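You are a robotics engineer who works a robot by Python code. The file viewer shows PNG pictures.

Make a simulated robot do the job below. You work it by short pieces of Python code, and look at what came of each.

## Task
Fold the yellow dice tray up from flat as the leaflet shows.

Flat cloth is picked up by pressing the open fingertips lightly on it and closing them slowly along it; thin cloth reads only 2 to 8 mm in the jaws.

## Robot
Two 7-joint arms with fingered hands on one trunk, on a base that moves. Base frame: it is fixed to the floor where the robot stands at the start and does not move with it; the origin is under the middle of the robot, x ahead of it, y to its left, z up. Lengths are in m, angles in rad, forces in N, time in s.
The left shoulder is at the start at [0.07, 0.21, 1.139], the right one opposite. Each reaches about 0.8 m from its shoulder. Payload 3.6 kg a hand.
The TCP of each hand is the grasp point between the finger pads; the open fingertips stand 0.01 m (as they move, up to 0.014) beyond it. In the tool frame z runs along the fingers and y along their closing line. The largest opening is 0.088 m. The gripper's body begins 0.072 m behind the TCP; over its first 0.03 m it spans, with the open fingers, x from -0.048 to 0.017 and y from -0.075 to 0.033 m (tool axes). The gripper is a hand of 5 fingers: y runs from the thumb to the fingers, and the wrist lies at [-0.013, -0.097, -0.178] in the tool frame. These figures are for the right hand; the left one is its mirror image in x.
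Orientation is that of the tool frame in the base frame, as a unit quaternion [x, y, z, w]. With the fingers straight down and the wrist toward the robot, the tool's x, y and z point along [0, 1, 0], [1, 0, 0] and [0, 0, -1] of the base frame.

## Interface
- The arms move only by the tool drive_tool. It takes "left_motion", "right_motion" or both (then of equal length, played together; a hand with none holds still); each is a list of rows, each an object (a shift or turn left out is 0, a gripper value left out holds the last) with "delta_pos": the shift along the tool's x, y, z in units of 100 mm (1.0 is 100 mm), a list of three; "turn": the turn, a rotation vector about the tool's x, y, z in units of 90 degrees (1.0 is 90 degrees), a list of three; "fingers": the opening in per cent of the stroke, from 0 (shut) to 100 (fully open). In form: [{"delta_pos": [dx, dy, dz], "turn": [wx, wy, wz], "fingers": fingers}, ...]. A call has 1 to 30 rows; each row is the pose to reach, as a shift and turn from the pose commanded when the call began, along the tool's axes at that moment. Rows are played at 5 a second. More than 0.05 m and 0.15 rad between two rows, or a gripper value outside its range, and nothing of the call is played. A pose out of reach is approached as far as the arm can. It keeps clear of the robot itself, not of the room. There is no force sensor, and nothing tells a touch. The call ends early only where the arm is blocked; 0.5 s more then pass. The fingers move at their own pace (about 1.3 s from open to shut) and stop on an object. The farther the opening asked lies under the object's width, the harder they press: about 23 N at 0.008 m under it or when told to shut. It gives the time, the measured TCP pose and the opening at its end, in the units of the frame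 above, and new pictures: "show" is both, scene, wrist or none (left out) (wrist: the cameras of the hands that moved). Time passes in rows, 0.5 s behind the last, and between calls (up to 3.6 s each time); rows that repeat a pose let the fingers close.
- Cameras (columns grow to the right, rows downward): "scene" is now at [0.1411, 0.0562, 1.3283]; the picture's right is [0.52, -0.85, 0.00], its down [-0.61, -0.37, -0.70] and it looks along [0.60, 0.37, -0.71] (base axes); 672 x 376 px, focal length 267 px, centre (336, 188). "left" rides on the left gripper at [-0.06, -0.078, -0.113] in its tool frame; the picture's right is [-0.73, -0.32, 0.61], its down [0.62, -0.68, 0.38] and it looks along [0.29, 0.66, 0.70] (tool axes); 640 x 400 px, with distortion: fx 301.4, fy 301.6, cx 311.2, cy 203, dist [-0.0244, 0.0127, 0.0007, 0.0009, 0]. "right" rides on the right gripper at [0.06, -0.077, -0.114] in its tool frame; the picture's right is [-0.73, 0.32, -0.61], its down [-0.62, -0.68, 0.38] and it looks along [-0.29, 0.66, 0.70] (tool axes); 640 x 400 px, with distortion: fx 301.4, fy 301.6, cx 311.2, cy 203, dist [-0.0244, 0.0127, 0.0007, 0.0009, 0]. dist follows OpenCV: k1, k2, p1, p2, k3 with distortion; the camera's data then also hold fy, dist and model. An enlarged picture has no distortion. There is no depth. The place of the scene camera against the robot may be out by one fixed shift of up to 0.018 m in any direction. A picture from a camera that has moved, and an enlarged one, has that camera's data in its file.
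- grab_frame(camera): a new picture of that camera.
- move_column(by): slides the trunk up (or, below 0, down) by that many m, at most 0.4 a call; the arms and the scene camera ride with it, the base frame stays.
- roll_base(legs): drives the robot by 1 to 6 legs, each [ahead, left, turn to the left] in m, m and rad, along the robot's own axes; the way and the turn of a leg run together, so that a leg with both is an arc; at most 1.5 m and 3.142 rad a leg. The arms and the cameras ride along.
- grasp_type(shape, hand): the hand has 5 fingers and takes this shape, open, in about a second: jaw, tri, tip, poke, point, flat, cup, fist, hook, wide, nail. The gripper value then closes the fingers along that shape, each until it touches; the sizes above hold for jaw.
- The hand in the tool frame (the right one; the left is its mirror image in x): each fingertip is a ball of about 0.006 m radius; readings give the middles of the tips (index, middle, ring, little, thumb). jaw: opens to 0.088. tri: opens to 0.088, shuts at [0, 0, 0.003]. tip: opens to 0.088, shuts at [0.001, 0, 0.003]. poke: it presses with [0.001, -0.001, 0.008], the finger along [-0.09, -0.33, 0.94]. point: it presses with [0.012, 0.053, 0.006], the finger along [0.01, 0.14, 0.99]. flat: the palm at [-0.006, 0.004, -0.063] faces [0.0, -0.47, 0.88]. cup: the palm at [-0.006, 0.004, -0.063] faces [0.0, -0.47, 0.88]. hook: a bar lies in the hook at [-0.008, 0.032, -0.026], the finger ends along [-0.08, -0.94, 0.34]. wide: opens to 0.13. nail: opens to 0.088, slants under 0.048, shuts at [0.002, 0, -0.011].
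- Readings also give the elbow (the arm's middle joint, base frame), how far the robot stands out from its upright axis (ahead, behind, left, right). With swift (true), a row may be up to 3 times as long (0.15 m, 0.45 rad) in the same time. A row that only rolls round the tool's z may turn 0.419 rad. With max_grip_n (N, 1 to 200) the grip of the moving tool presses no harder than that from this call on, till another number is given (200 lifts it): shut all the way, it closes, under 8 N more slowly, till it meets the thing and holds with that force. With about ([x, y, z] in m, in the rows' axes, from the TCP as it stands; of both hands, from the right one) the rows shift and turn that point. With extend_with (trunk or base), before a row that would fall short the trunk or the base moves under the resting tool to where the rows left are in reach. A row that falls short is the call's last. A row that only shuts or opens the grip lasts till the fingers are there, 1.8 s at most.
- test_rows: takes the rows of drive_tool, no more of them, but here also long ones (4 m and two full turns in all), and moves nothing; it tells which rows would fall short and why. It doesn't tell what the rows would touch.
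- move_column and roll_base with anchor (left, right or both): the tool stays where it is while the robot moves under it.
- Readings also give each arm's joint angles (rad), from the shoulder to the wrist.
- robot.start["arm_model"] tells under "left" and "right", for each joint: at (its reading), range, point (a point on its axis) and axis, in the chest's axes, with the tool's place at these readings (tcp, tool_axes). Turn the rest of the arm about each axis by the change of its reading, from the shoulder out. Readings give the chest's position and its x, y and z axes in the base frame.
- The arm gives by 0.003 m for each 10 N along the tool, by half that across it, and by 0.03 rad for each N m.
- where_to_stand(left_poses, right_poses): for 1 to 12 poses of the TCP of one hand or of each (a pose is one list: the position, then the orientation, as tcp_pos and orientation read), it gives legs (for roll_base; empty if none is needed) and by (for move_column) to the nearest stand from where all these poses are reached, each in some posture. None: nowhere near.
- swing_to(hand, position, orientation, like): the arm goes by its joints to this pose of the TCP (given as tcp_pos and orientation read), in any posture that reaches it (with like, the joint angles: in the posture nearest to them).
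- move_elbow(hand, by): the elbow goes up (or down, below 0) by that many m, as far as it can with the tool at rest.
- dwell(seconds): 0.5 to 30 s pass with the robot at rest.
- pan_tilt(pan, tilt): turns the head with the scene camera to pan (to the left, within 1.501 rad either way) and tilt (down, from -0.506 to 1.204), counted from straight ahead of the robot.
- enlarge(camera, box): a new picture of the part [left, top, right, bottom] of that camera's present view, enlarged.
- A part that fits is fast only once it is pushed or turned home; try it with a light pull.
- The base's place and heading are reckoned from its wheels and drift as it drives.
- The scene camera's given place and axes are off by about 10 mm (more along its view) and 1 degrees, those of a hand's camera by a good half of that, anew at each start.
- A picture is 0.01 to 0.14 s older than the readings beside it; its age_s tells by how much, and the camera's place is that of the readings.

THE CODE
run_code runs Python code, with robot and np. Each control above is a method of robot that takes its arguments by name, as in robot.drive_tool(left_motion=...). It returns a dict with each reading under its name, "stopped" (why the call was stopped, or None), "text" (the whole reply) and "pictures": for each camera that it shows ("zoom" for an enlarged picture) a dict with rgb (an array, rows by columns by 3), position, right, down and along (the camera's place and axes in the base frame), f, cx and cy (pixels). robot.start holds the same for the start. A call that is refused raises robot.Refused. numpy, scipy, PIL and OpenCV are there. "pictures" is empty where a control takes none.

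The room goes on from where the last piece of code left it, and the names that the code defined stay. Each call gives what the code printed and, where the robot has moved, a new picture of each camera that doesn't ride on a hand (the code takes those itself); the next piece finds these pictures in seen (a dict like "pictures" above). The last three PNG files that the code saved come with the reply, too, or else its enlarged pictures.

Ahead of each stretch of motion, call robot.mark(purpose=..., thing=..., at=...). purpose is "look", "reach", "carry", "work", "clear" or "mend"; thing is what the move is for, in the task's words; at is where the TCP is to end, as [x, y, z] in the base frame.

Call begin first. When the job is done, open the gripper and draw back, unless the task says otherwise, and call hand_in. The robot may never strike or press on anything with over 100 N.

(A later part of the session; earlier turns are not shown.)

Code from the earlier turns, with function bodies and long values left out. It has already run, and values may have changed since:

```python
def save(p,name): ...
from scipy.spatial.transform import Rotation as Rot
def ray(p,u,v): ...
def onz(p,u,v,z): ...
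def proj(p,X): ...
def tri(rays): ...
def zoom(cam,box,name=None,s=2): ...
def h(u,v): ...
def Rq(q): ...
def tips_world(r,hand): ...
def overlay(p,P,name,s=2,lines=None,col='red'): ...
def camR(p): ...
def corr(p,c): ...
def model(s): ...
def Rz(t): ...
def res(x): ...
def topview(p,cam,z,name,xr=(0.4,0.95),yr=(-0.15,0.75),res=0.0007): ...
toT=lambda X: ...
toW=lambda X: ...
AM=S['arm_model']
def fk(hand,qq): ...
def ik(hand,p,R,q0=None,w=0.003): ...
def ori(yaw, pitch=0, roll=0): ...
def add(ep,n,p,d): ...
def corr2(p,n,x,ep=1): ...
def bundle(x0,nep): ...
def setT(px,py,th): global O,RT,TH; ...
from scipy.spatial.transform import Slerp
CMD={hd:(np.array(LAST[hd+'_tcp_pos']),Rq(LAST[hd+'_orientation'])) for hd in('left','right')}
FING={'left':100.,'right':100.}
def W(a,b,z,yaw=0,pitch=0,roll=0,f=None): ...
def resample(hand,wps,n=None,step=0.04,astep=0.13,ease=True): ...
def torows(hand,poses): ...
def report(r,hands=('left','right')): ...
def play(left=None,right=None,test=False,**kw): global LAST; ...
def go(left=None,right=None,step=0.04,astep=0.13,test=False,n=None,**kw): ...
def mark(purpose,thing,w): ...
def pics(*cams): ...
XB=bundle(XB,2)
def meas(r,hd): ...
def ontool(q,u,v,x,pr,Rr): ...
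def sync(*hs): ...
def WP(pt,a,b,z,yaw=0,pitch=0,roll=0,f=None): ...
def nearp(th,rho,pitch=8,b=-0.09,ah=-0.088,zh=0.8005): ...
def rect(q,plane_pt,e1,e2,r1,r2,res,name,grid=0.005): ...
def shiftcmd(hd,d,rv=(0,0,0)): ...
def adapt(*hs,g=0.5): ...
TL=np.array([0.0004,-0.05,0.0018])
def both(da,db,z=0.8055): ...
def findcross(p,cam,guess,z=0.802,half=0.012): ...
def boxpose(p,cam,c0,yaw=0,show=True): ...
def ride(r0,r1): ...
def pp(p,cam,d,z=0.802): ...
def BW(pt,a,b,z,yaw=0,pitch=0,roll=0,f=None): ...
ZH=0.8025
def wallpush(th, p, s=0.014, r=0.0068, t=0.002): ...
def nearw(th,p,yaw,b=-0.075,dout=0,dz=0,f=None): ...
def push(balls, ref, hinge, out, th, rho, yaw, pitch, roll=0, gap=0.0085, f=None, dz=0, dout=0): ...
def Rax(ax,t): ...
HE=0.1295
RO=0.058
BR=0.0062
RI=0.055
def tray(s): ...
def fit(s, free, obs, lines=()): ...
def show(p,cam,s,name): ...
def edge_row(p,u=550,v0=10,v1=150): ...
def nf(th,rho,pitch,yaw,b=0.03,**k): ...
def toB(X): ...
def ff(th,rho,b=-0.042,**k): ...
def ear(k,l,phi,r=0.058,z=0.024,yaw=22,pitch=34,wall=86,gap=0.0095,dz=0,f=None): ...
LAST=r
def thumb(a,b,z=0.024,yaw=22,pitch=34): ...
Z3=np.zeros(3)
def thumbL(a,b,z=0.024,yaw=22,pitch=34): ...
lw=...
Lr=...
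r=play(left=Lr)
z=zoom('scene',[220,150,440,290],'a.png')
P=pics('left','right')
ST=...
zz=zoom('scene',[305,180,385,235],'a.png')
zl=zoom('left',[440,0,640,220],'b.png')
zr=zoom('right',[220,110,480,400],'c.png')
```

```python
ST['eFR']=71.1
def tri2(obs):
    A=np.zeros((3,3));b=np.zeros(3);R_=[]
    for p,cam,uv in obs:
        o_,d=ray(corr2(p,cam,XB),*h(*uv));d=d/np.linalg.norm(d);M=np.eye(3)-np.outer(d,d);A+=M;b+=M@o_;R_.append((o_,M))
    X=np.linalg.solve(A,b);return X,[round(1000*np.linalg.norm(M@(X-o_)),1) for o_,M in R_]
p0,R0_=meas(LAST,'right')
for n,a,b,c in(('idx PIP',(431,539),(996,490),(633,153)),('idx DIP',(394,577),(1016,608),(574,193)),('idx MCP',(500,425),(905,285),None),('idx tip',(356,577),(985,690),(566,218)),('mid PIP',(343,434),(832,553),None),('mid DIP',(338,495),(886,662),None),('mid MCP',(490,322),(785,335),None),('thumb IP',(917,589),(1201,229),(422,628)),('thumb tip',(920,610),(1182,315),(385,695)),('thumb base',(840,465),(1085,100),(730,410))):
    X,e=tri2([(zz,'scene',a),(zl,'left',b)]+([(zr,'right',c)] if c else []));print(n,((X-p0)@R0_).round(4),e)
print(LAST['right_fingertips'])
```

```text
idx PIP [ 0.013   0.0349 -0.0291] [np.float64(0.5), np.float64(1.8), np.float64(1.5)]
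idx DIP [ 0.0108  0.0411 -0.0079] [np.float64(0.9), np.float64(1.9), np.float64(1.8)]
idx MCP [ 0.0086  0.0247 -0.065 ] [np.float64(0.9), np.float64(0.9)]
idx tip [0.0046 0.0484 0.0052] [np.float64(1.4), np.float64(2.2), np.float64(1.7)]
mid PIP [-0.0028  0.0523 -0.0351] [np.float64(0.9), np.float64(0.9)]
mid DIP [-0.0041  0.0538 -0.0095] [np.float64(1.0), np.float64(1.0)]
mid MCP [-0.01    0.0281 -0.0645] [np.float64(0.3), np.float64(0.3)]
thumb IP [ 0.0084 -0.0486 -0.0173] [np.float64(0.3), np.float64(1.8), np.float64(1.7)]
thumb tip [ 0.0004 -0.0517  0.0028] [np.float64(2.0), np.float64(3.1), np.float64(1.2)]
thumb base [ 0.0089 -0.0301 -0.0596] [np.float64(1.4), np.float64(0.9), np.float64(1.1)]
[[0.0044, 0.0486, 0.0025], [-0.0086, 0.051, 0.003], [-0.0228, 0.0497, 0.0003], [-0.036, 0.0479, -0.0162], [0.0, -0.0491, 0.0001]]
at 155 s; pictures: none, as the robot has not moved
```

```python
from scipy.optimize import minimize
def tipF(f,s=1): return np.array([-0.009*s,0.006+0.0443*f/100,0.003])
def tipT(f,s=1): return np.array([0,-0.007-0.043*f/100,0.003-0.002*f/100])
CH={'i':([[0.009,0.0247,-0.065],[0.006,0.035,-0.029],[0.005,0.041,-0.008],[0.0044,0.0486,0.0025]],[0.005,0.006,0.003]),
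    'm':([[-0.010,0.028,-0.0645],[-0.0095,0.052,-0.035],[-0.009,0.054,-0.0095],[-0.009,0.0503,0.003]],[-0.009,0.006,0.003]),
    'r':([[-0.026,0.026,-0.067],[-0.024,0.045,-0.036],[-0.023,0.05,-0.012],[-0.023,0.05,0]],[-0.023,0.006,0]),
    'l':([[-0.04,0.02,-0.072],[-0.038,0.035,-0.046],[-0.037,0.042,-0.028],[-0.036,0.048,-0.016]],[-0.036,0.008,-0.01]),
    't':([[0.005,-0.030,-0.06],[0.002,-0.04,-0.038],[0.001,-0.0486,-0.017],[0,-0.05,0.001]],[0,-0.007,0.003])}
def handS(f,s=1):
    S=[];N=[]
    for k,(c,sh) in CH.items():
        c=np.array(c);tip=np.array(sh)+(c[-1]-sh)*f/100
        v0=(c[-1]-c[0])[1]+1j*(c[-1]-c[0])[2];v1=(tip-c[0])[1]+1j*(tip-c[0])[2];q=((c-c[0])[:,1]+1j*(c-c[0])[:,2])*v1/v0
        d=np.c_[c[:,0],c[0,1]+q.real,c[0,2]+q.imag];rad=[0.016,0.012,0.008,0.006] if k=='t' else [0.0095,0.008,0.007,0.006]
        for i in range(3):
            for t in(0,0.5): S.append(np.r_[d[i]*(1-t)+d[i+1]*t,rad[i]*(1-t)+rad[i+1]*t]);N.append(k+str(i+t))
        S.append(np.r_[d[3],0.006]);N.append(k+'tip')
    for x in(0.003,-0.03):
        for y,z_,r_ in((0.012,-0.075,0.016),(-0.02,-0.095,0.02),(-0.045,-0.11,0.024)): S.append([x,y,z_,r_]);N.append('palm')
    S+=[[-0.013,-0.065,-0.13,0.042],[-0.013,-0.097,-0.178,0.045],[0.06,-0.082,-0.12,0.02]];N+=['cuff','wrist','cam']
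    S=np.array(S);S[:,0]*=s;return S,N
def seg(P,A,B):
    d=B-A;t=np.clip((P-A)@d/(d@d),0,1);n=np.array([d[1],-d[0]])/np.linalg.norm(d);v=P-(A+t[:,None]*d);return np.linalg.norm(v,axis=1),v@n,t
def flapsim(rows,sb,ratio,x0=(0,0),verbose=True):
    x=np.radians(x0);out=[]
    for p,R,f in rows:
        S,N=handS(f,-sb);X=toB(p+S[:,:3]@R.T);U=np.c_[sb*X[:,1]-HE,X[:,2]-ZH]
        def gaps(x):
            D=lambda t:np.array([np.cos(t),np.sin(t)]);p0=np.zeros(2);p1=RO*D(x[0]);p2=p1+BR*D(x[0]+x[1]/2);p3=p2+RI*D(x[0]+x[1]);G=[]
            for A,B,hw in((p0,p1,0.0875),(p2,p3,0.081)):
                d,sg,t=seg(U,A,B);e=np.maximum(np.abs(X[:,0])-hw,0);G.append(np.hypot(d,e)-S[:,3]-0.0015)
            return np.concatenate(G)
        o_=minimize(lambda x:x[0]**2+ratio*x[1]**2/2,x+0.0,constraints=[{'type':'ineq','fun':lambda x:gaps(x)*100}],bounds=[(max(x[0]-0.08,0),x[0]+0.2),(max(x[1]-0.1,-0.3),min(x[1]+0.3,np.pi))],method='SLSQP');x=o_.x;g=gaps(x)
        XT=toT(p+S[:,:3]@R.T);tc=np.hypot(np.maximum(-0.176-XT[:,0],0),np.maximum(XT[:,2]-0.8,0))-S[:,3]
        out.append((np.degrees(x).round(0),[N[i%len(N)]+('O' if i<len(N) else 'I') for i in np.where(g<2e-4)[0]],round(g.min()*1000,1),N[tc.argmin()],round(tc.min()*1000)))
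    return out
def FK_(sb,a,u,z_,yaw,p,f): return BW(tipF(f,-sb),a,sb*(HE+u),ZH+z_,-sb*yaw,p,0,f)
def FT(sb,a,F,T,yaw=90):
    d=np.array(F)-T;w=np.linalg.norm(d);p=np.degrees(np.arctan2(d[1],-d[0]));f=(w-0.013)/0.0873*100
    return FK_(sb,a,F[0],F[1],yaw,p,f)
def dense(ws,k=6):
    o_=[]
    for A,B in zip(ws[:-1],ws[1:]):
        sl=Slerp([0,1],Rot.from_matrix(np.array([A[1],B[1]])))
        for t in np.arange(1,k+1)/k: o_.append((A[0]*(1-t)+B[0]*t,sl(t).as_matrix(),A[2]*(1-t)+B[2]*t))
    return o_
def plan(sb):
    return [FK_(sb,-0.066,0.074,-0.036,35,52,100),FK_(sb,-0.064,0.074,-0.012,37,52,100),FK_(sb,-0.058,0.073,0.008,44,53,98),FK_(sb,-0.05,0.067,0.027,53,54,90),FK_(sb,-0.042,0.057,0.043,62,54,78),FK_(sb,-0.034,0.044,0.056,70,54,66),FK_(sb,-0.026,0.030,0.065,78,54,56),FK_(sb,-0.018,0.016,0.071,85,54,50),
     FT(sb,-0.01,(0.002,0.075),(0.034,0.031)),FT(sb,-0.005,(-0.016,0.077),(0.016,0.035)),FT(sb,0,(-0.032,0.073),(0.009,0.037)),FT(sb,0,(-0.042,0.063),(0.008,0.038)),FT(sb,0,(-0.043,0.047),(0.008,0.037)),FT(sb,0,(-0.034,0.033),(0.008,0.032)),FT(sb,0,(-0.0138,0.027),(0.0075,0.027))]
K=plan(-1)
for ratio in(0.4,1,3):
    print('ratio',ratio)
    for o_ in flapsim(dense(K,8),-1,ratio)[7::8]: print('  ',o_)
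```

```text
ratio 0.4
   (array([ 8., 14.]), ['m1I'], np.float64(0.0), 'rtip', 28)
   (array([14., 28.]), ['m1I'], np.float64(0.0), 'rtip', 23)
   (array([29., 17.]), ['itipI', 'm2I'], np.float64(0.0), 'rtip', 29)
   (array([45., 13.]), ['itipI'], np.float64(-0.0), 'rtip', 41)
   (array([58., 21.]), ['itipI'], np.float64(-0.0), 'ttip', 27)
   (array([69., 33.]), ['itipI'], np.float64(-0.0), 'ttip', 18)
   (array([69., 82.]), ['itipI'], np.float64(-0.0), 'ttip', 22)
   (array([ 51., 104.]), ['ttipO', 'itipI', 'mtipI'], np.float64(-0.0), 'ttip', 28)
   (array([76., 89.]), ['ttipO', 'itipI'], np.float64(-0.0), 'ttip', 32)
   (array([87., 88.]), ['ttipO', 'itipI'], np.float64(-0.0), 'ttip', 34)
   (array([ 89., 102.]), ['ttipO', 'itipI'], np.float64(-0.0), 'ttip', 35)
   (array([ 89., 122.]), ['ttipO', 'itipI'], np.float64(-0.0), 'ttip', 34)
   (array([ 89., 145.]), ['ttipO', 'itipI'], np.float64(-0.0), 'ttip', 29)
   (array([ 90., 180.]), ['ttipO', 'i2I', 'i2.5I', 'itipI', 'mtipI', 'rtipI'], np.float64(-1.9), 'mtip', 23)
ratio 1
   (array([10.,  7.]), ['m1I'], np.float64(0.0), 'rtip', 28)
   (array([19., 15.]), ['m1I'], np.float64(0.0), 'rtip', 23)
   (array([30., 15.]), ['m1.5I', 'm2I'], np.float64(0.0), 'rtip', 29)
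   (array([45.,  6.]), ['itipI', 'm2I'], np.float64(-0.0), 'rtip', 41)
   (array([59., 10.]), ['itipI'], np.float64(-0.0), 'ttip', 27)
   (array([71., 15.]), ['itipI'], np.float64(-0.0), 'ttip', 18)
   (array([81., 21.]), ['itipI'], np.float64(0.0), 'ttip', 22)
   (array([89., 32.]), ['mtipI'], np.float64(0.0), 'ttip', 28)
   (array([84., 78.]), ['itipI'], np.float64(-0.0), 'ttip', 32)
   (array([87., 88.]), ['ttipO', 'itipI'], np.float64(-0.0), 'ttip', 34)
   (array([ 89., 102.]), ['ttipO', 'itipI'], np.float64(-0.0), 'ttip', 35)
   (array([ 89., 122.]), ['ttipO', 'itipI'], np.float64(-0.0), 'ttip', 34)
   (array([ 89., 145.]), ['ttipO', 'itipI'], np.float64(-0.0), 'ttip', 29)
   (array([ 90., 180.]), ['ttipO', 'i2I', 'i2.5I', 'itipI', 'mtipI', 'rtipI'], np.float64(-1.9), 'mtip', 23)
ratio 3
   (array([12.,  3.]), ['m1I'], np.float64(-0.0), 'rtip', 28)
   (array([23.,  6.]), ['m1I'], np.float64(-0.0), 'rtip', 23)
   (array([32.,  9.]), ['m1I'], np.float64(0.0), 'rtip', 29)
   (array([45.,  6.]), ['itipI', 'm2I'], np.float64(-0.0), 'rtip', 41)
   (array([60.,  4.]), ['itipI'], np.float64(-0.0), 'ttip', 27)
   (array([72.,  6.]), ['itipI'], np.float64(-0.0), 'ttip', 18)
   (array([82.,  8.]), ['itipI'], np.float64(-0.0), 'ttip', 22)
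   (array([92., 11.]), ['mtipI'], np.float64(-0.0), 'ttip', 28)
   (array([104.,  15.]), ['mtipI'], np.float64(0.0), 'ttip', 32)
   (array([115.,  17.]), ['mtipI'], np.float64(0.0), 'ttip', 34)
   (array([127.,  15.]), ['mtipI'], np.float64(-0.0), 'ttip', 35)
   (array([139.,   4.]), ['mtipI'], np.float64(-0.0), 'ttip', 34)
   (array([145.,   0.]), ['mtipO'], np.float64(-0.0), 'ttip', 29)
   (array([135.,   0.]), ['m2O'], np.float64(-0.0), 'mtip', 23)
at 155 s; pictures: none, as the robot has not moved
```

```python
q=np.array(LAST['right_joint angles'])
print(np.array(AM['right']['range']))
for k in K:
    q,e,m=ik('right',k[0],k[1],q);print(toT(k[0]).round(3),round(k[2]),q.round(2),round(e,4),round(m,2))
tr=[BW(Z3,-0.005,-0.055,0.85,88,2),BW(Z3,-0.02,-0.085,0.895,78,10),BW(Z3,-0.085,-0.15,0.89,58,26),FK_(-1,-0.115,0.074,0.05,42,42,100),FK_(-1,-0.112,0.074,-0.01,35,50,100),FK_(-1,-0.098,0.074,-0.038,35,52,100)]
r=robot.test_rows(right_motion=torows('right',tr+K));print(r['text'])
```

```text
[[-1.1519  2.9671]
 [-0.4014  2.5656]
 [-2.5656  2.5656]
 [ 0.0349  2.5133]
 [-2.8623  2.8623]
 [-1.4137  1.4137]
 [-3.002   3.002 ]]
[-0.25  -0.251  0.729] 100 [ 2.71 -0.05 -0.36  0.19  1.05 -1.03 -0.06] 0.172 0.16
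[-0.248 -0.253  0.753] 100 [ 2.71 -0.04 -0.4   0.19  1.11 -1.   -0.07] 0.1929 0.16
[-0.24  -0.255  0.773] 98 [ 2.69 -0.02 -0.37  0.19  1.22 -0.97 -0.13] 0.2134 0.16
[-0.227 -0.253  0.794] 90 [ 2.65 -0.02 -0.31  0.19  1.32 -0.94 -0.2 ] 0.2389 0.16
[-0.213 -0.245  0.814] 78 [ 2.62 -0.02 -0.21  0.19  1.38 -0.93 -0.26] 0.2677 0.16
[-0.2   -0.233  0.832] 66 [ 2.59 -0.04 -0.12  0.19  1.42 -0.92 -0.31] 0.2939 0.16
[-0.187 -0.22   0.844] 56 [ 2.57 -0.06 -0.03  0.19  1.45 -0.92 -0.35] 0.3173 0.16
[-0.176 -0.207  0.852] 50 [ 2.55 -0.08  0.04  0.19  1.49 -0.93 -0.39] 0.3366 0.16
[-0.165 -0.194  0.857] 47 [ 2.53 -0.1   0.09  0.19  1.53 -0.93 -0.41] 0.3512 0.16
[-0.158 -0.176  0.86 ] 46 [ 2.53 -0.12  0.02  0.19  1.57 -0.91 -0.41] 0.3592 0.16
[-0.152 -0.165  0.86 ] 48 [ 2.54 -0.11 -0.04  0.19  1.56 -1.01 -0.41] 0.3884 0.16
[-0.151 -0.159  0.856] 49 [ 2.57 -0.1  -0.16  0.19  1.57 -1.15 -0.43] 0.4216 0.16
[-0.151 -0.158  0.847] 45 [ 2.6  -0.08 -0.36  0.19  1.65 -1.3  -0.49] 0.4537 0.11
[-0.151 -0.161  0.838] 33 [ 2.63 -0.06 -0.67  0.19  1.86 -1.39 -0.55] 0.4698 0.02
[-0.152 -0.171  0.832] 10 [ 2.65 -0.04 -0.84  0.19  2.01 -1.41 -0.58] 0.4683 0.0
every row is in reach
right fingertips at the last pose, as now bent (base frame): [[0.53, 0.13, 0.831], [0.544, 0.134, 0.831], [0.558, 0.136, 0.834], [0.571, 0.135, 0.85], [0.548, 0.034, 0.833]]
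at 157 s; pictures: scene
```

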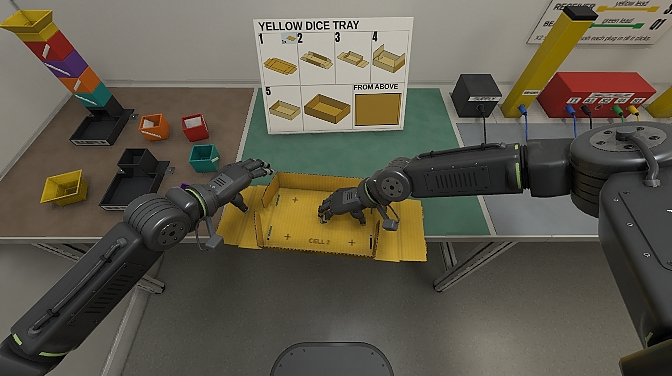

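```python
rw=tr+[K[0]]
n=resample('right',rw);print(n)
lw=[BW(Z3,-0.002,0.10,0.91,-48,18),BW(Z3,-0.002,0.06,0.895,-75,6),BW(Z3,-0.002,0.04,0.86,-90,0),BW(Z3,-0.002,0.04,0.826,-90,0)]
Lr=resample('left',lw,n-3)+[BW(Z3,-0.002,0.04,zz_,-90,0) for zz_ in(0.816,0.810,0.806)]
Rr=resample('right',rw,n)
# clearance check between the hands and of the right hand to the flap
dm=[]
for a_,b_ in zip(Lr,Rr):
    A,_=handS(100,-1);B,_=handS(100,1);XA=a_[0]+A[:,:3]@a_[1].T;XB_=b_[0]+B[:,:3]@b_[1].T
    d=np.linalg.norm(XA[:,None]-XB_[None],axis=2)-A[:,3][:,None]-B[:,3][None];dm.append(round(d.min()*1000))
print(dm);print([o_[2] for o_ in flapsim([(p[0],p[1],100) for p in Rr],-1,1)])
play(left=Lr,right=Rr,test=True)
```

```text
14
[116, 92, 89, 95, 107, 120, 135, 156, 178, 205, 207, 206, 197, 189]
[np.float64(26.6), np.float64(48.3), np.float64(66.6), np.float64(72.3), np.float64(67.1), np.float64(62.0), np.float64(60.0), np.float64(54.3), np.float64(63.1), np.float64(51.7), np.float64(25.4), np.float64(18.8), np.float64(18.2), np.float64(4.5)]
every row is in reach
left fingertips at the last pose, as now bent (base frame): [[0.529, 0.199, 0.804], [0.543, 0.2, 0.802], [0.557, 0.202, 0.806], [0.569, 0.205, 0.822], [0.521, 0.299, 0.805]]
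right fingertips at the last pose, as now bent (base frame): [[0.484, 0.008, 0.766], [0.494, -0.001, 0.767], [0.502, -0.013, 0.769], [0.501, -0.032, 0.777], [0.442, -0.037, 0.69]]
at 159 s; pictures: scene
```

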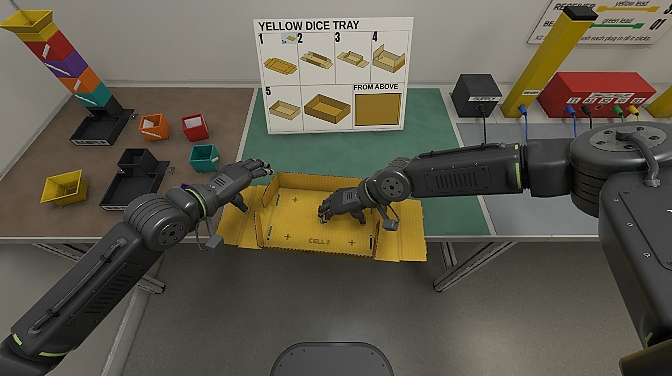

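```python
n=16
Lr=resample('left',lw,n-3)+[BW(Z3,-0.002,0.04,zz_,-90,0) for zz_ in(0.816,0.810,0.806)]
Rr=resample('right',rw,n)
mark('reach','right end wall of the yellow dice tray',Rr[-1])
r=play(left=Lr,right=Rr)
z=zoom('scene',[250,150,470,290],'a.png')
P=pics('left','right')
print(toB(tips_world(r,'left')).round(4));print(toB(tips_world(r,'right')).round(4))
```

```text
t 163.5 stopped: None
left T [-0.1287 -0.0069  0.8114] err mm [ 0.4 -0.3  5.4] rot [-0.015 -0.006  0.   ] w 0.0793 q [0.646, 0.536, -0.977, 1.525, 1.365, -1.15, -1.04] elbow [-0.33  0.28  1.02]
right T [-0.2526 -0.2519  0.7292] err mm [-2.4 -0.7  0.5] rot [ 0.    -0.003 -0.   ] w 0.0796 q [-0.534, 0.236, -0.009, 1.478, -0.555, 0.784, 0.618] elbow [-0.64 -0.35  0.96]
NOTE ["left joints allow a turn about the tool's z of: [2.269, -1.745]", "right joints allow a turn about the tool's z of: [1.047, -3.142]"]
[[-0.0056 -0.0097  0.8096]
 [ 0.0077 -0.0104  0.8099]
 [ 0.0214 -0.0101  0.812 ]
 [ 0.0336 -0.0084  0.8286]
 [-0.0017  0.0896  0.8095]]
[[-0.0773 -0.1943  0.766 ]
 [-0.0683 -0.2039  0.7677]
 [-0.0626 -0.2172  0.7683]
 [-0.0666 -0.2361  0.777 ]
 [-0.1253 -0.2335  0.6904]]
at 164 s; pictures: scene, a.png, left.png, right.png
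```

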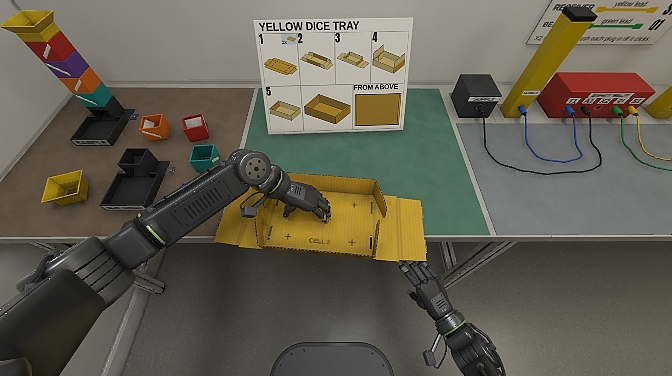

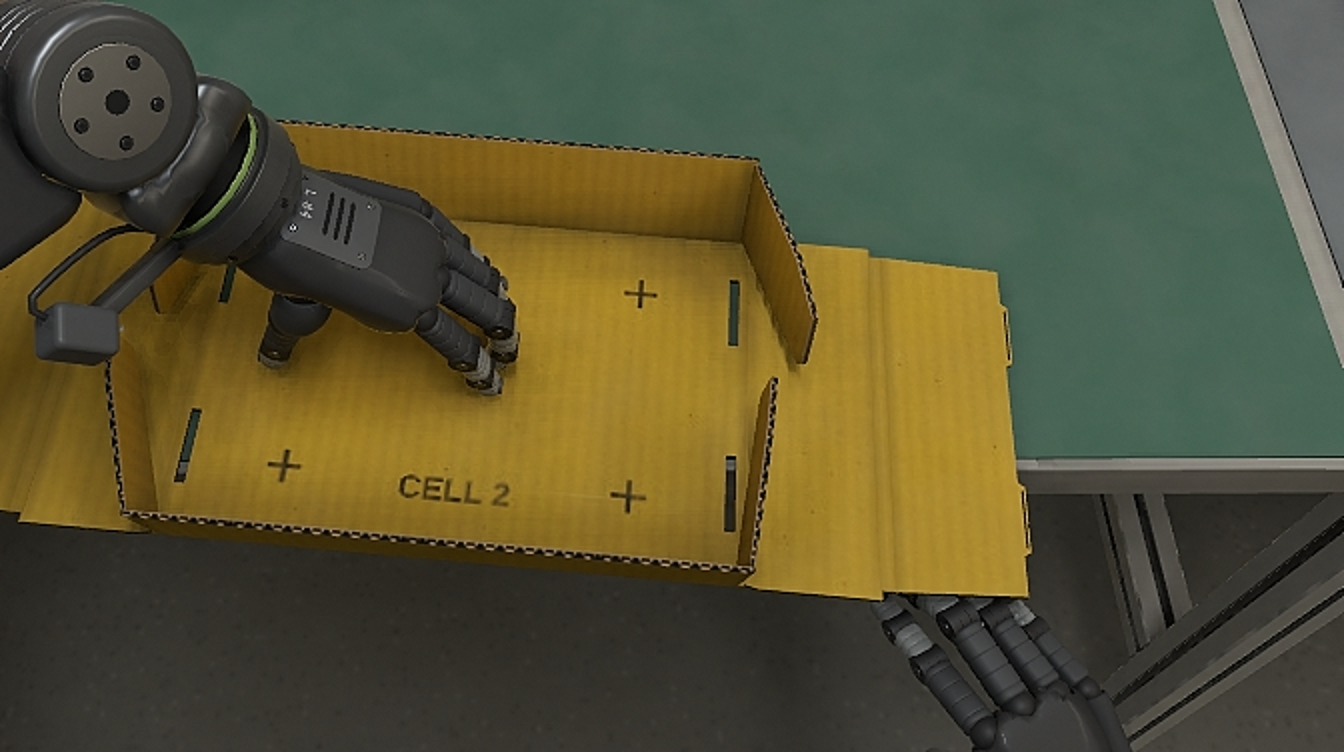

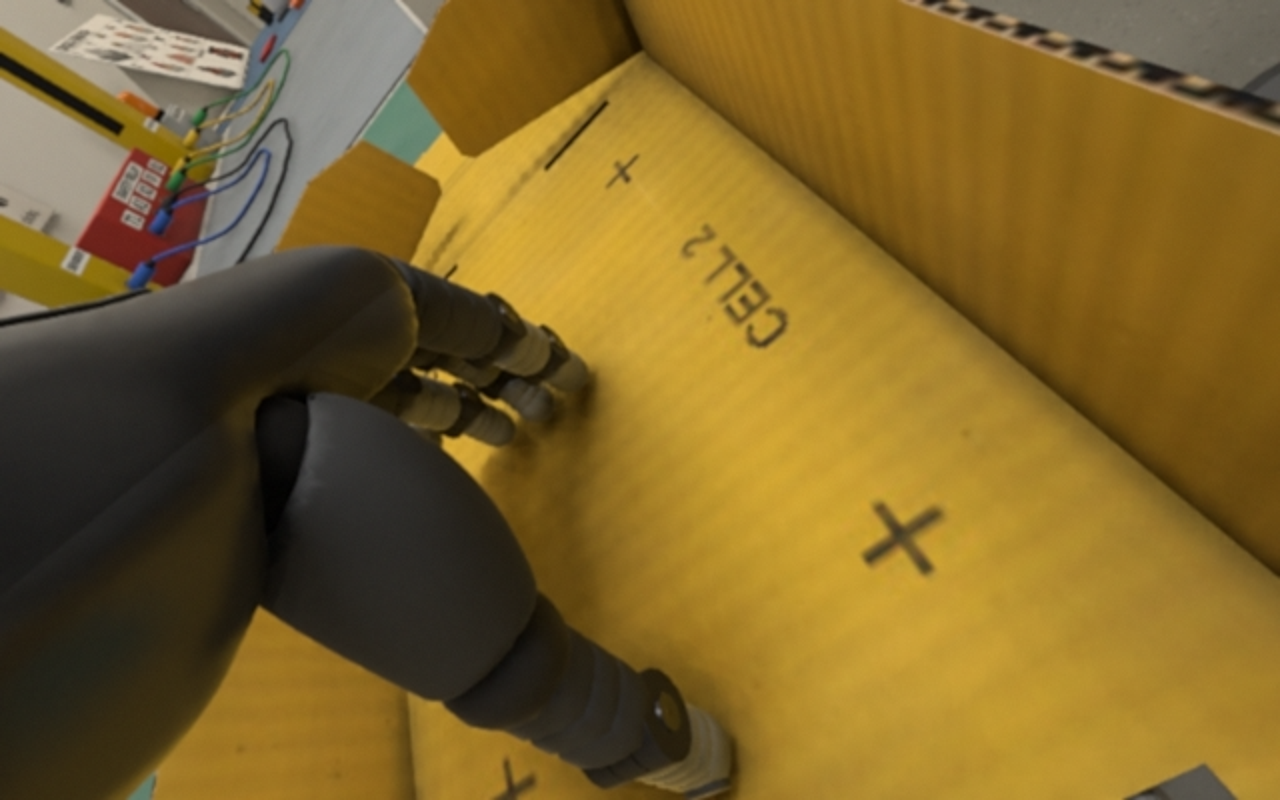

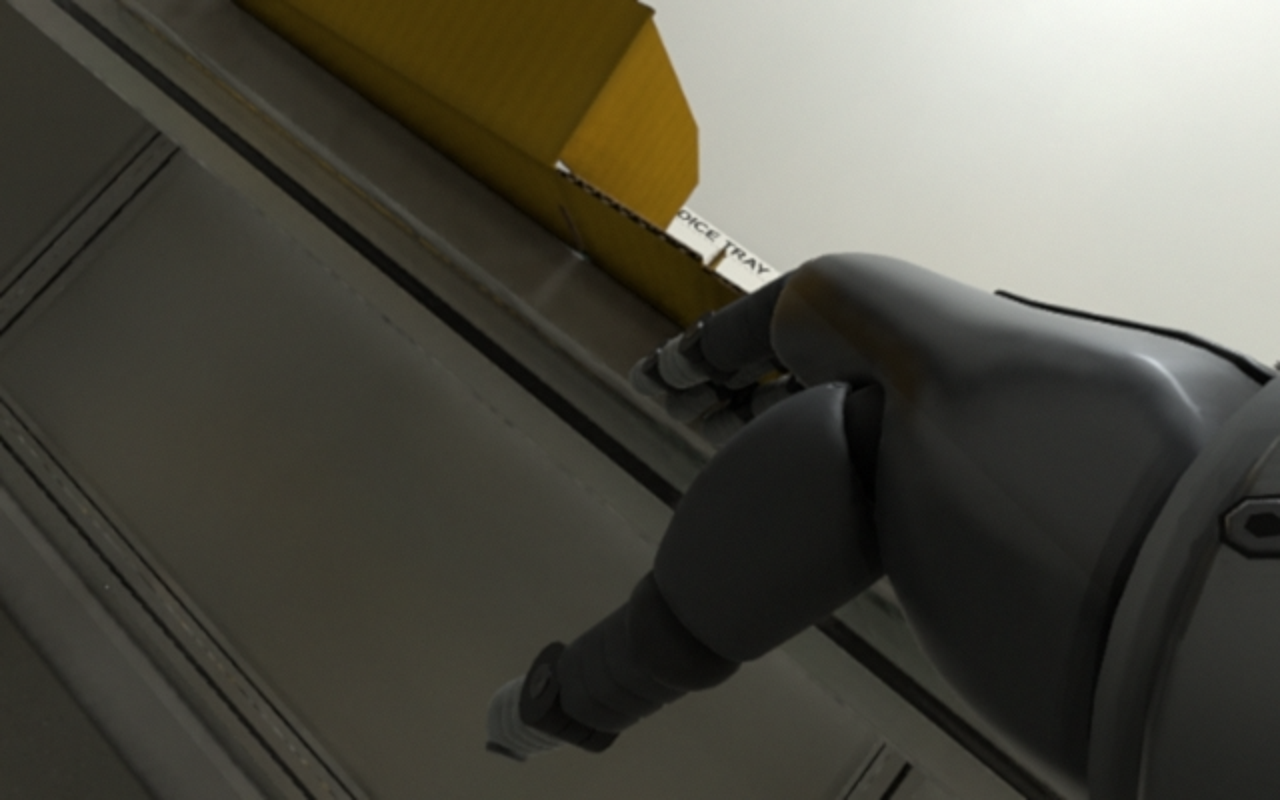

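```python
K=plan(-1)
K[1]=FK_(-1,-0.059,0.074,-0.012,37,52,100);K[2]=FK_(-1,-0.054,0.073,0.008,44,53,98);K[3]=FK_(-1,-0.048,0.067,0.027,53,54,90)
Rr=dense(K[:7],2)
mark('work','right end wall of the yellow dice tray',Rr[-1])
r=play(right=Rr)
z=zoom('scene',[250,150,470,290],'a.png')
P=pics('left','right')
print(toB(tips_world(r,'right')).round(4))
```

```text
t 167.5 stopped: None
left T [-0.1277 -0.0087  0.8104] err mm [ 1.5 -2.   4.4] rot [-0.019 -0.007  0.004] w 0.0792 q [0.642, 0.536, -0.976, 1.529, 1.365, -1.145, -1.037] elbow [-0.33  0.28  1.02]
right T [-0.1883 -0.2203  0.845 ] err mm [-0.9 -0.7  0.7] rot [ 0.001 -0.001 -0.002] w 0.0497 q [-0.063, 0.721, -0.393, 1.546, -0.663, 1.014, 1.161] elbow [-0.5  -0.47  0.99]
NOTE ["right joints allow a turn about the tool's z of: [3.665, -3.84]"]
[[-0.0395 -0.1563  0.8701]
 [-0.0266 -0.1595  0.8682]
 [-0.0138 -0.1652  0.8706]
 [-0.002  -0.1754  0.8771]
 [-0.0433 -0.1944  0.8174]]
at 168 s; pictures: scene, a.png, left.png, right.png
```

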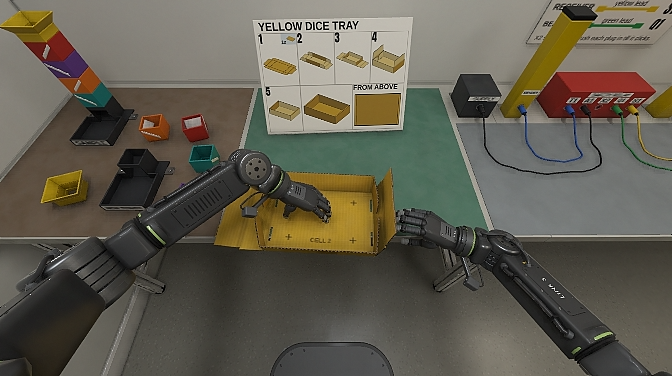

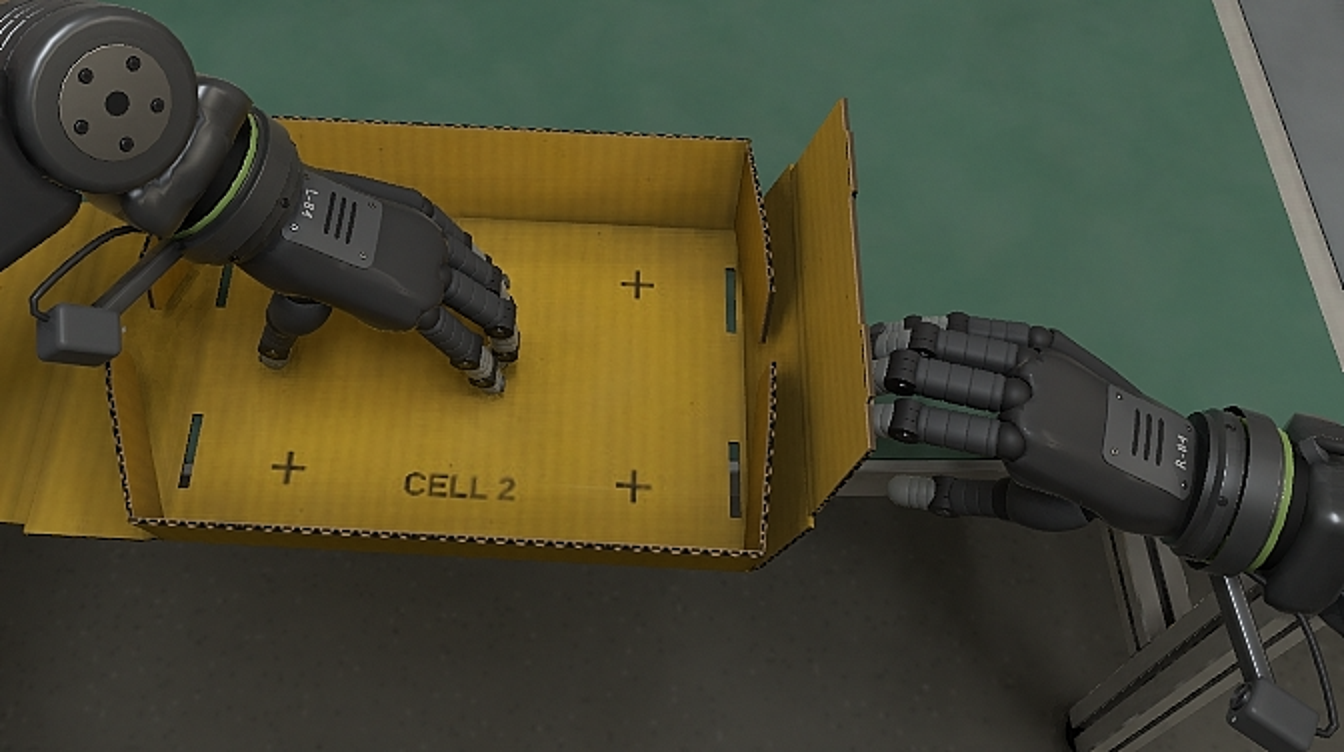

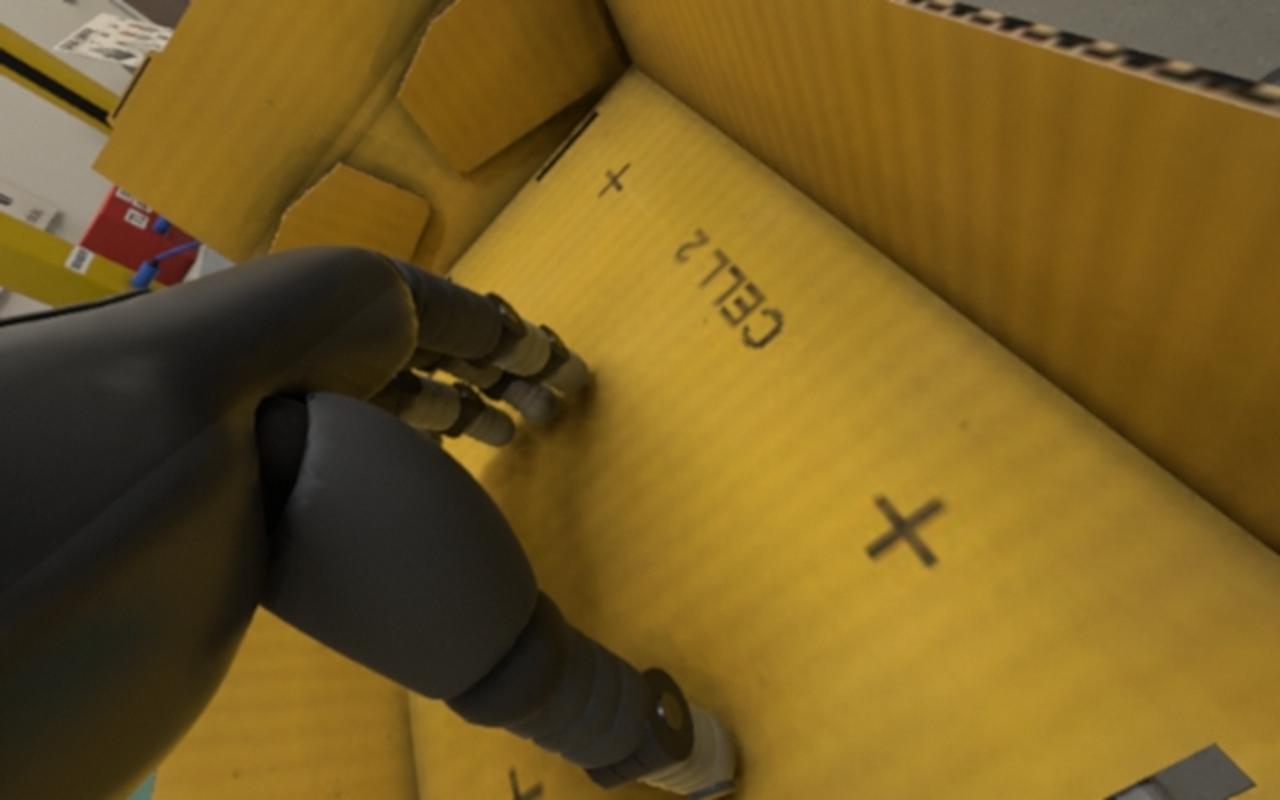

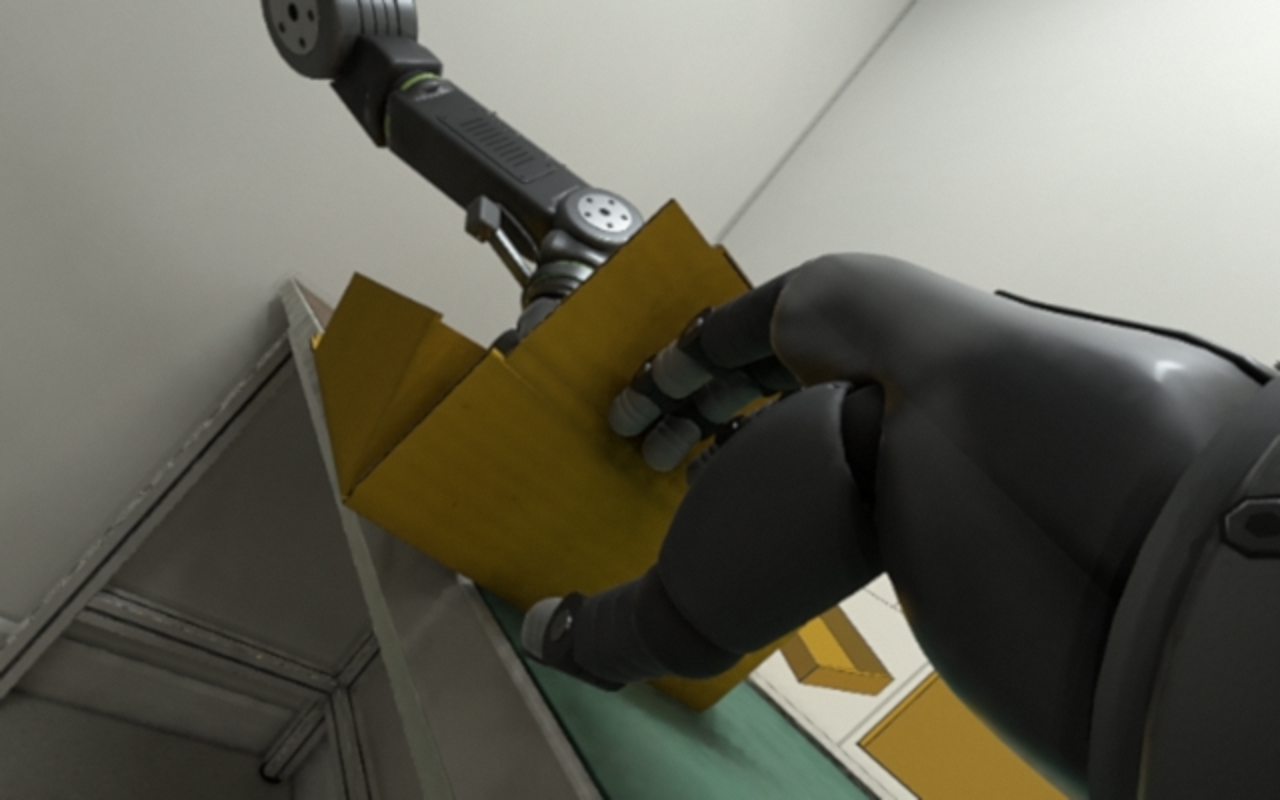

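```python
ST.update(oR=72,mR=5,iR=5,eFR=82)
ST=fit(ST,['a','b','yaw','wN','wF','eNR','eFR','oR','mR','iR','z','tb'],[(z,'scene',{'cNL':(288,467),'cNR':(633,486),'cFR':(637,285),'wNR':(763,553),'wNL':(131,520),'wFR':(749,141),'tNR':(774,363),'vFR':(764,341),'eFR':(844,98),'eNR':(873,452),'oNR':(812,526),'oFR':(793,165)}),(P['right'],'right',{'eNR':(672,200),'oNR':(494,349),'bNR':(345,497),'wNR':(441,314),'wNL':(356,273)}),(P['left'],'left',{'cNL':(905,531),'cNR':(614,180),'eFR':(94,165),'tFR':(342,163),'tNR':(398,96)})])
show(z,'scene',ST,'a.png');show(P['left'],'left',ST,'b.png');show(P['right'],'right',ST,'c.png')
BX=[ST['a'],ST['b'],np.radians(ST['yaw'])]
X=toB(tips_world(LAST,'right'));print(np.c_[X[:,0],-X[:,1]-HE,X[:,2]-ZH].round(4))
```

```text
{'a': -0.1284, 'b': -0.0479, 'yaw': -3.4, 'wN': 77.3, 'wF': 76.0, 'eNR': 85.6, 'eFR': 85.0, 'oR': 74.6, 'mR': -17.1, 'iR': 23.1, 'z': 0.801, 'tb': -0.4} rms mm 0.57 max 1.6
[[-0.0483  0.0241  0.0676]
 [-0.0355  0.0278  0.0657]
 [-0.0229  0.034   0.0681]
 [-0.0115  0.0446  0.0746]
 [-0.0535  0.0621  0.0149]]
at 168 s; pictures: a.png, b.png, c.png
```

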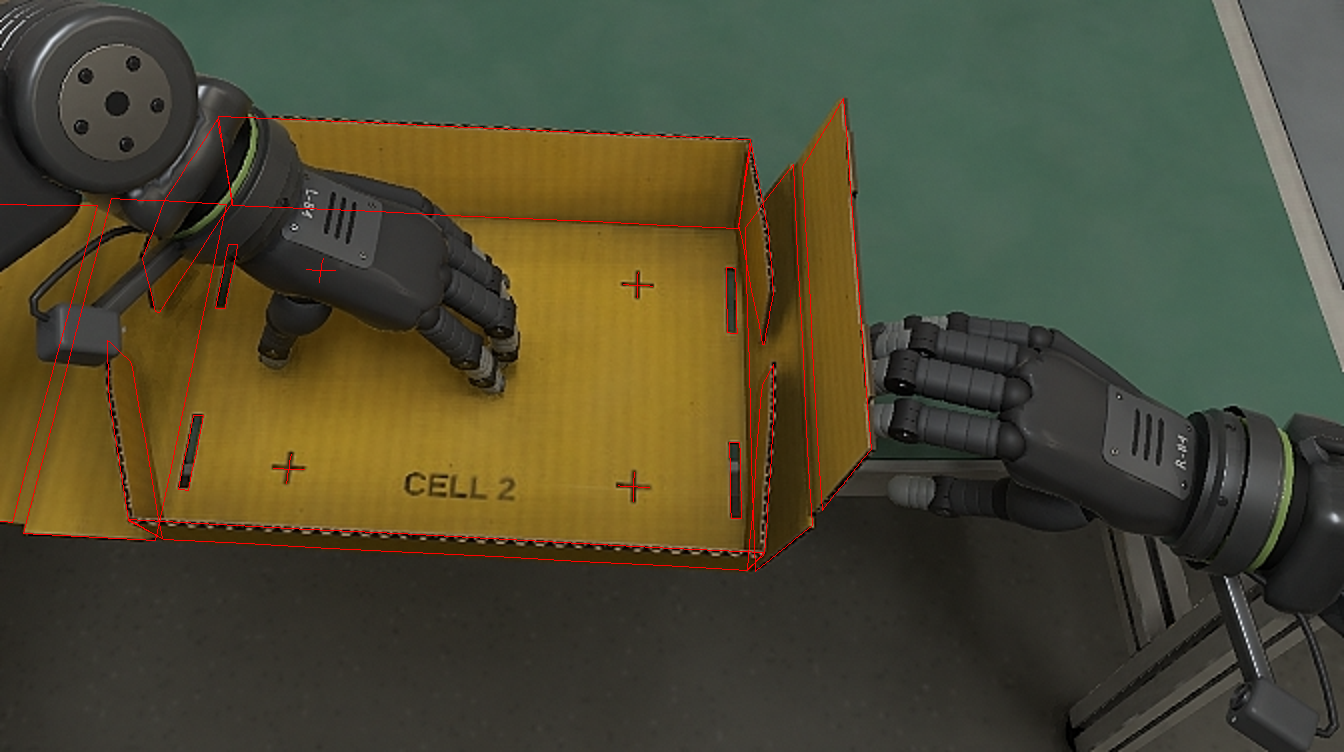

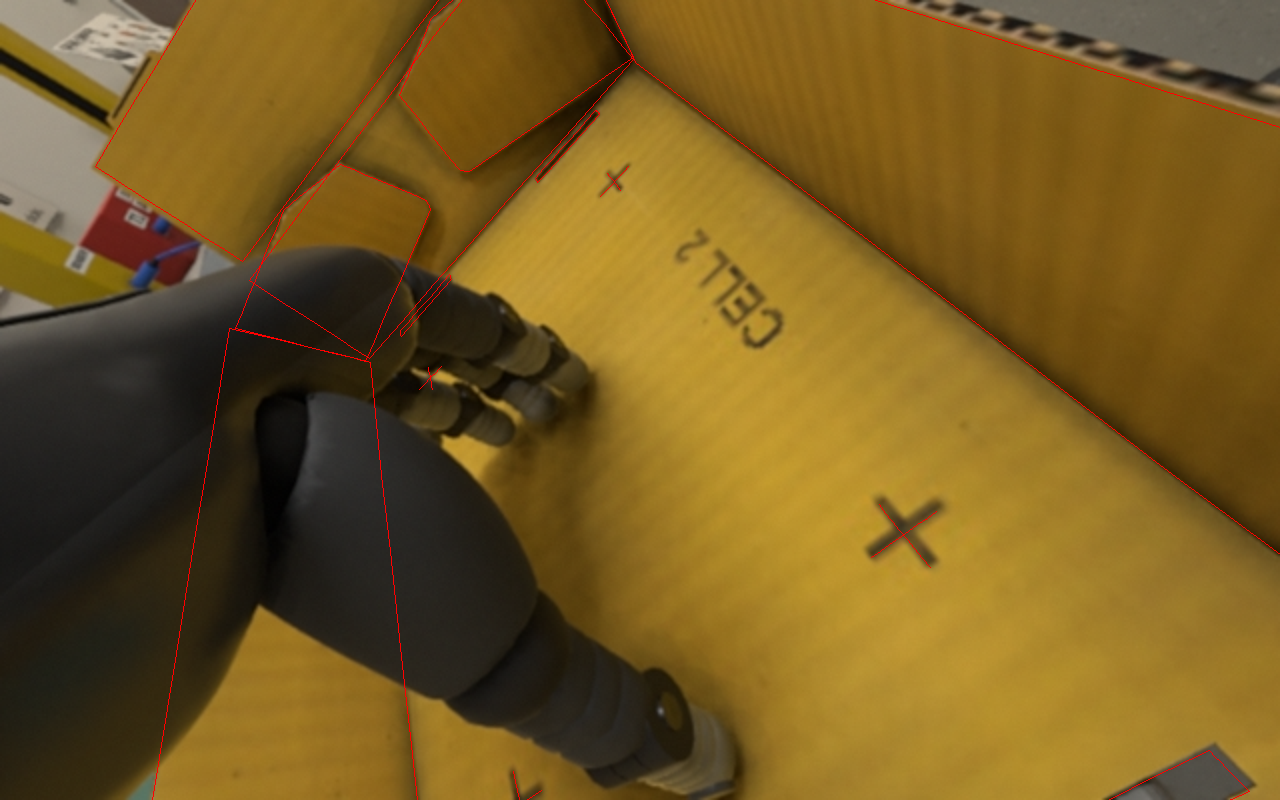

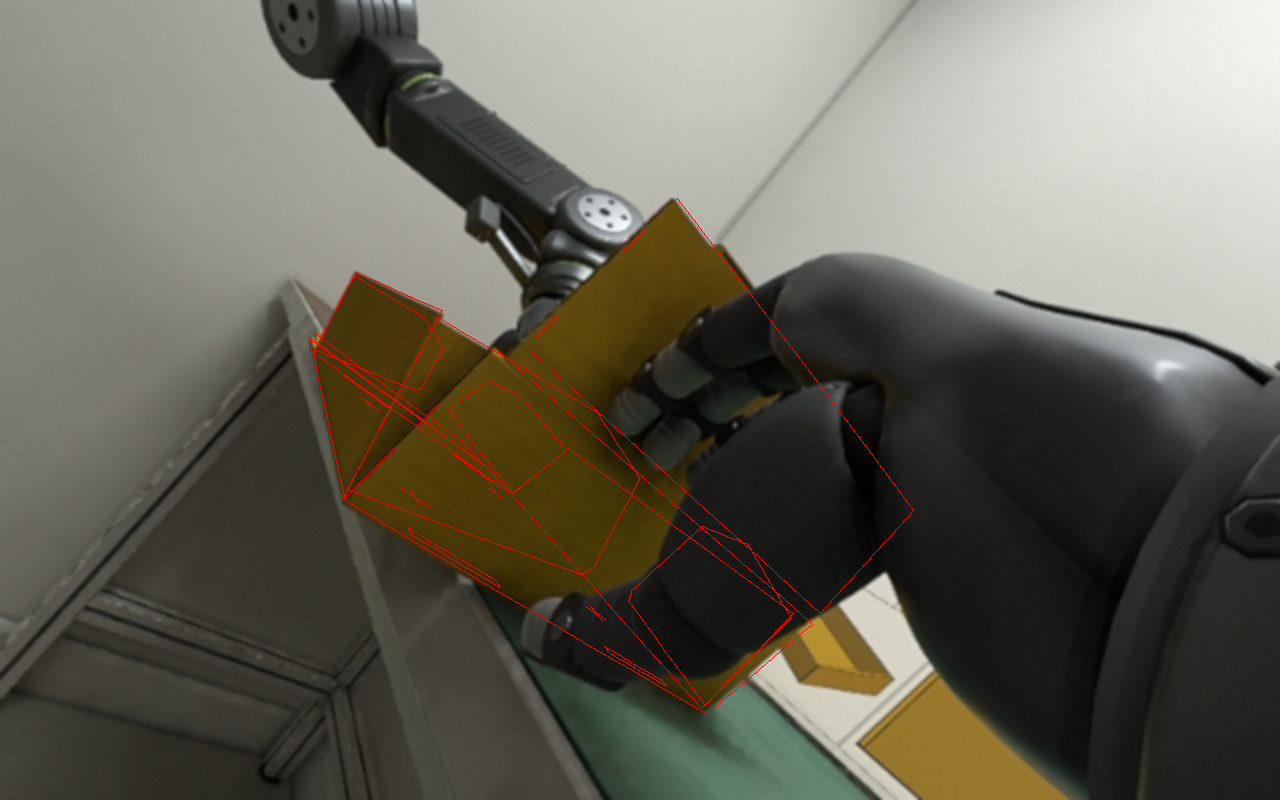

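```python
K2=[(CMD['right'][0],CMD['right'][1],FING['right']),FK_(-1,-0.028,0.018,0.076,84,55,55),FT(-1,-0.02,(0.005,0.085),(0.040,0.036)),FT(-1,-0.014,(-0.009,0.087),(0.025,0.039)),FT(-1,-0.01,(-0.022,0.083),(0.012,0.040)),FT(-1,-0.006,(-0.034,0.075),(0.009,0.040)),FT(-1,-0.004,(-0.042,0.063),(0.008,0.038)),FT(-1,-0.004,(-0.043,0.047),(0.008,0.037)),FT(-1,-0.004,(-0.034,0.033),(0.008,0.032)),FT(-1,-0.004,(-0.0138,0.027),(0.0075,0.027))]
print([round(k[2]) for k in K2])
for ratio in(0.5,1,2,3):
    print('ratio',ratio)
    for o_ in flapsim(dense(K2,8),-1,ratio,x0=(74,6))[7::8]: print('  ',o_)
```

```text
[56, 55, 54, 52, 48, 49, 49, 45, 33, 10]
ratio 0.5
   (array([53., 88.]), ['itipI'], np.float64(-0.0), 'ttip', 23)
   (array([50., 92.]), ['ttipO', 'itipI', 'mtipI'], np.float64(-0.0), 'ttip', 33)
   (array([66., 82.]), ['ttipO', 'itipI', 'mtipI'], np.float64(-0.0), 'ttip', 36)
   (array([83., 73.]), ['ttipO', 'itipI', 'mtipI'], np.float64(-0.0), 'ttip', 37)
   (array([87., 85.]), ['ttipO', 'itipI'], np.float64(-0.0), 'ttip', 37)
   (array([ 89., 102.]), ['ttipO', 'itipI'], np.float64(-0.0), 'ttip', 35)
   (array([ 89., 122.]), ['ttipO', 'itipI'], np.float64(-0.0), 'ttip', 34)
   (array([ 89., 145.]), ['ttipO', 'itipI'], np.float64(-0.0), 'ttip', 29)
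   (array([ 90., 180.]), ['ttipO', 'i2I', 'i2.5I', 'itipI', 'mtipI', 'rtipI'], np.float64(-1.9), 'mtip', 23)
ratio 1
   (array([76., 32.]), ['itipI'], np.float64(0.0), 'ttip', 23)
   (array([60., 81.]), ['itipI', 'mtipI'], np.float64(-0.0), 'ttip', 33)
   (array([66., 82.]), ['ttipO', 'itipI', 'mtipI'], np.float64(-0.0), 'ttip', 36)
   (array([83., 73.]), ['ttipO', 'itipI', 'mtipI'], np.float64(-0.0), 'ttip', 37)
   (array([87., 85.]), ['ttipO', 'itipI'], np.float64(-0.0), 'ttip', 37)
   (array([ 89., 102.]), ['ttipO', 'itipI'], np.float64(-0.0), 'ttip', 35)
   (array([ 89., 122.]), ['ttipO', 'itipI'], np.float64(-0.0), 'ttip', 34)
   (array([ 89., 145.]), ['ttipO', 'itipI'], np.float64(-0.0), 'ttip', 29)
   (array([ 90., 180.]), ['ttipO', 'i2I', 'i2.5I', 'itipI', 'mtipI', 'rtipI'], np.float64(-1.9), 'mtip', 23)
ratio 2
   (array([79., 16.]), ['itipI'], np.float64(0.0), 'ttip', 23)
   (array([85., 25.]), ['mtipI'], np.float64(0.0), 'ttip', 33)
   (array([92., 30.]), ['mtipI'], np.float64(0.0), 'ttip', 36)
   (array([101.,  31.]), ['itipI', 'mtipI'], np.float64(0.0), 'ttip', 37)
   (array([112.,  30.]), ['mtipI'], np.float64(0.0), 'ttip', 37)
   (array([125.,  23.]), ['mtipI'], np.float64(0.0), 'ttip', 35)
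   (array([139.,   7.]), ['mtipI'], np.float64(-0.0), 'ttip', 34)
   (array([145.,  -0.]), ['mtipO'], np.float64(-0.0), 'ttip', 29)
   (array([135.,   0.]), ['m2O'], np.float64(-0.0), 'mtip', 23)
ratio 3
   (array([80., 11.]), ['itipI'], np.float64(-0.0), 'ttip', 23)
   (array([87., 16.]), ['mtipI'], np.float64(0.0), 'ttip', 33)
   (array([95., 19.]), ['mtipI'], np.float64(0.0), 'ttip', 36)
   (array([104.,  20.]), ['mtipI'], np.float64(0.0), 'ttip', 37)
   (array([115.,  19.]), ['mtipI'], np.float64(0.0), 'ttip', 37)
   (array([127.,  15.]), ['mtipI'], np.float64(-0.0), 'ttip', 35)
   (array([139.,   4.]), ['mtipI'], np.float64(-0.0), 'ttip', 34)
   (array([145.,  -0.]), ['mtipO'], np.float64(-0.0), 'ttip', 29)
   (array([135.,  -0.]), ['m2O'], np.float64(-0.0), 'mtip', 23)
at 168 s; pictures: none, as the robot has not moved
```

```python
Rr=dense(K2[:4],2)
mark('work','right inner wall of the yellow dice tray',Rr[-1])
r=play(right=Rr)
z=zoom('scene',[280,150,440,270],'a.png')
P=pics('left','right')
X=toB(tips_world(LAST,'right'));print(np.c_[X[:,0],-X[:,1]-HE,X[:,2]-ZH].round(4))
```

```text
t 170.2 stopped: None
left T [-0.129  -0.0076  0.8104] err mm [ 0.2 -0.9  4.4] rot [-0.017 -0.007  0.002] w 0.0792 q [0.644, 0.536, -0.976, 1.529, 1.367, -1.147, -1.04] elbow [-0.33  0.28  1.02]
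right T [-0.1619 -0.1888  0.866 ] err mm [-2.1 -2.7 -1.4] rot [-0.003 -0.004  0.001] w 0.0461 q [0.234, 0.66, -0.557, 1.382, -0.733, 1.222, 1.276] elbow [-0.43 -0.46  0.99]
NOTE ["right joints allow a turn about the tool's z of: [4.887, -4.189]"]
[[-0.0301 -0.0054  0.0839]
 [-0.0163 -0.0069  0.0856]
 [-0.0019 -0.004   0.0882]
 [ 0.0106  0.0036  0.0946]
 [-0.0251  0.0281  0.0371]]
at 171 s; pictures: scene, a.png, left.png, right.png
```

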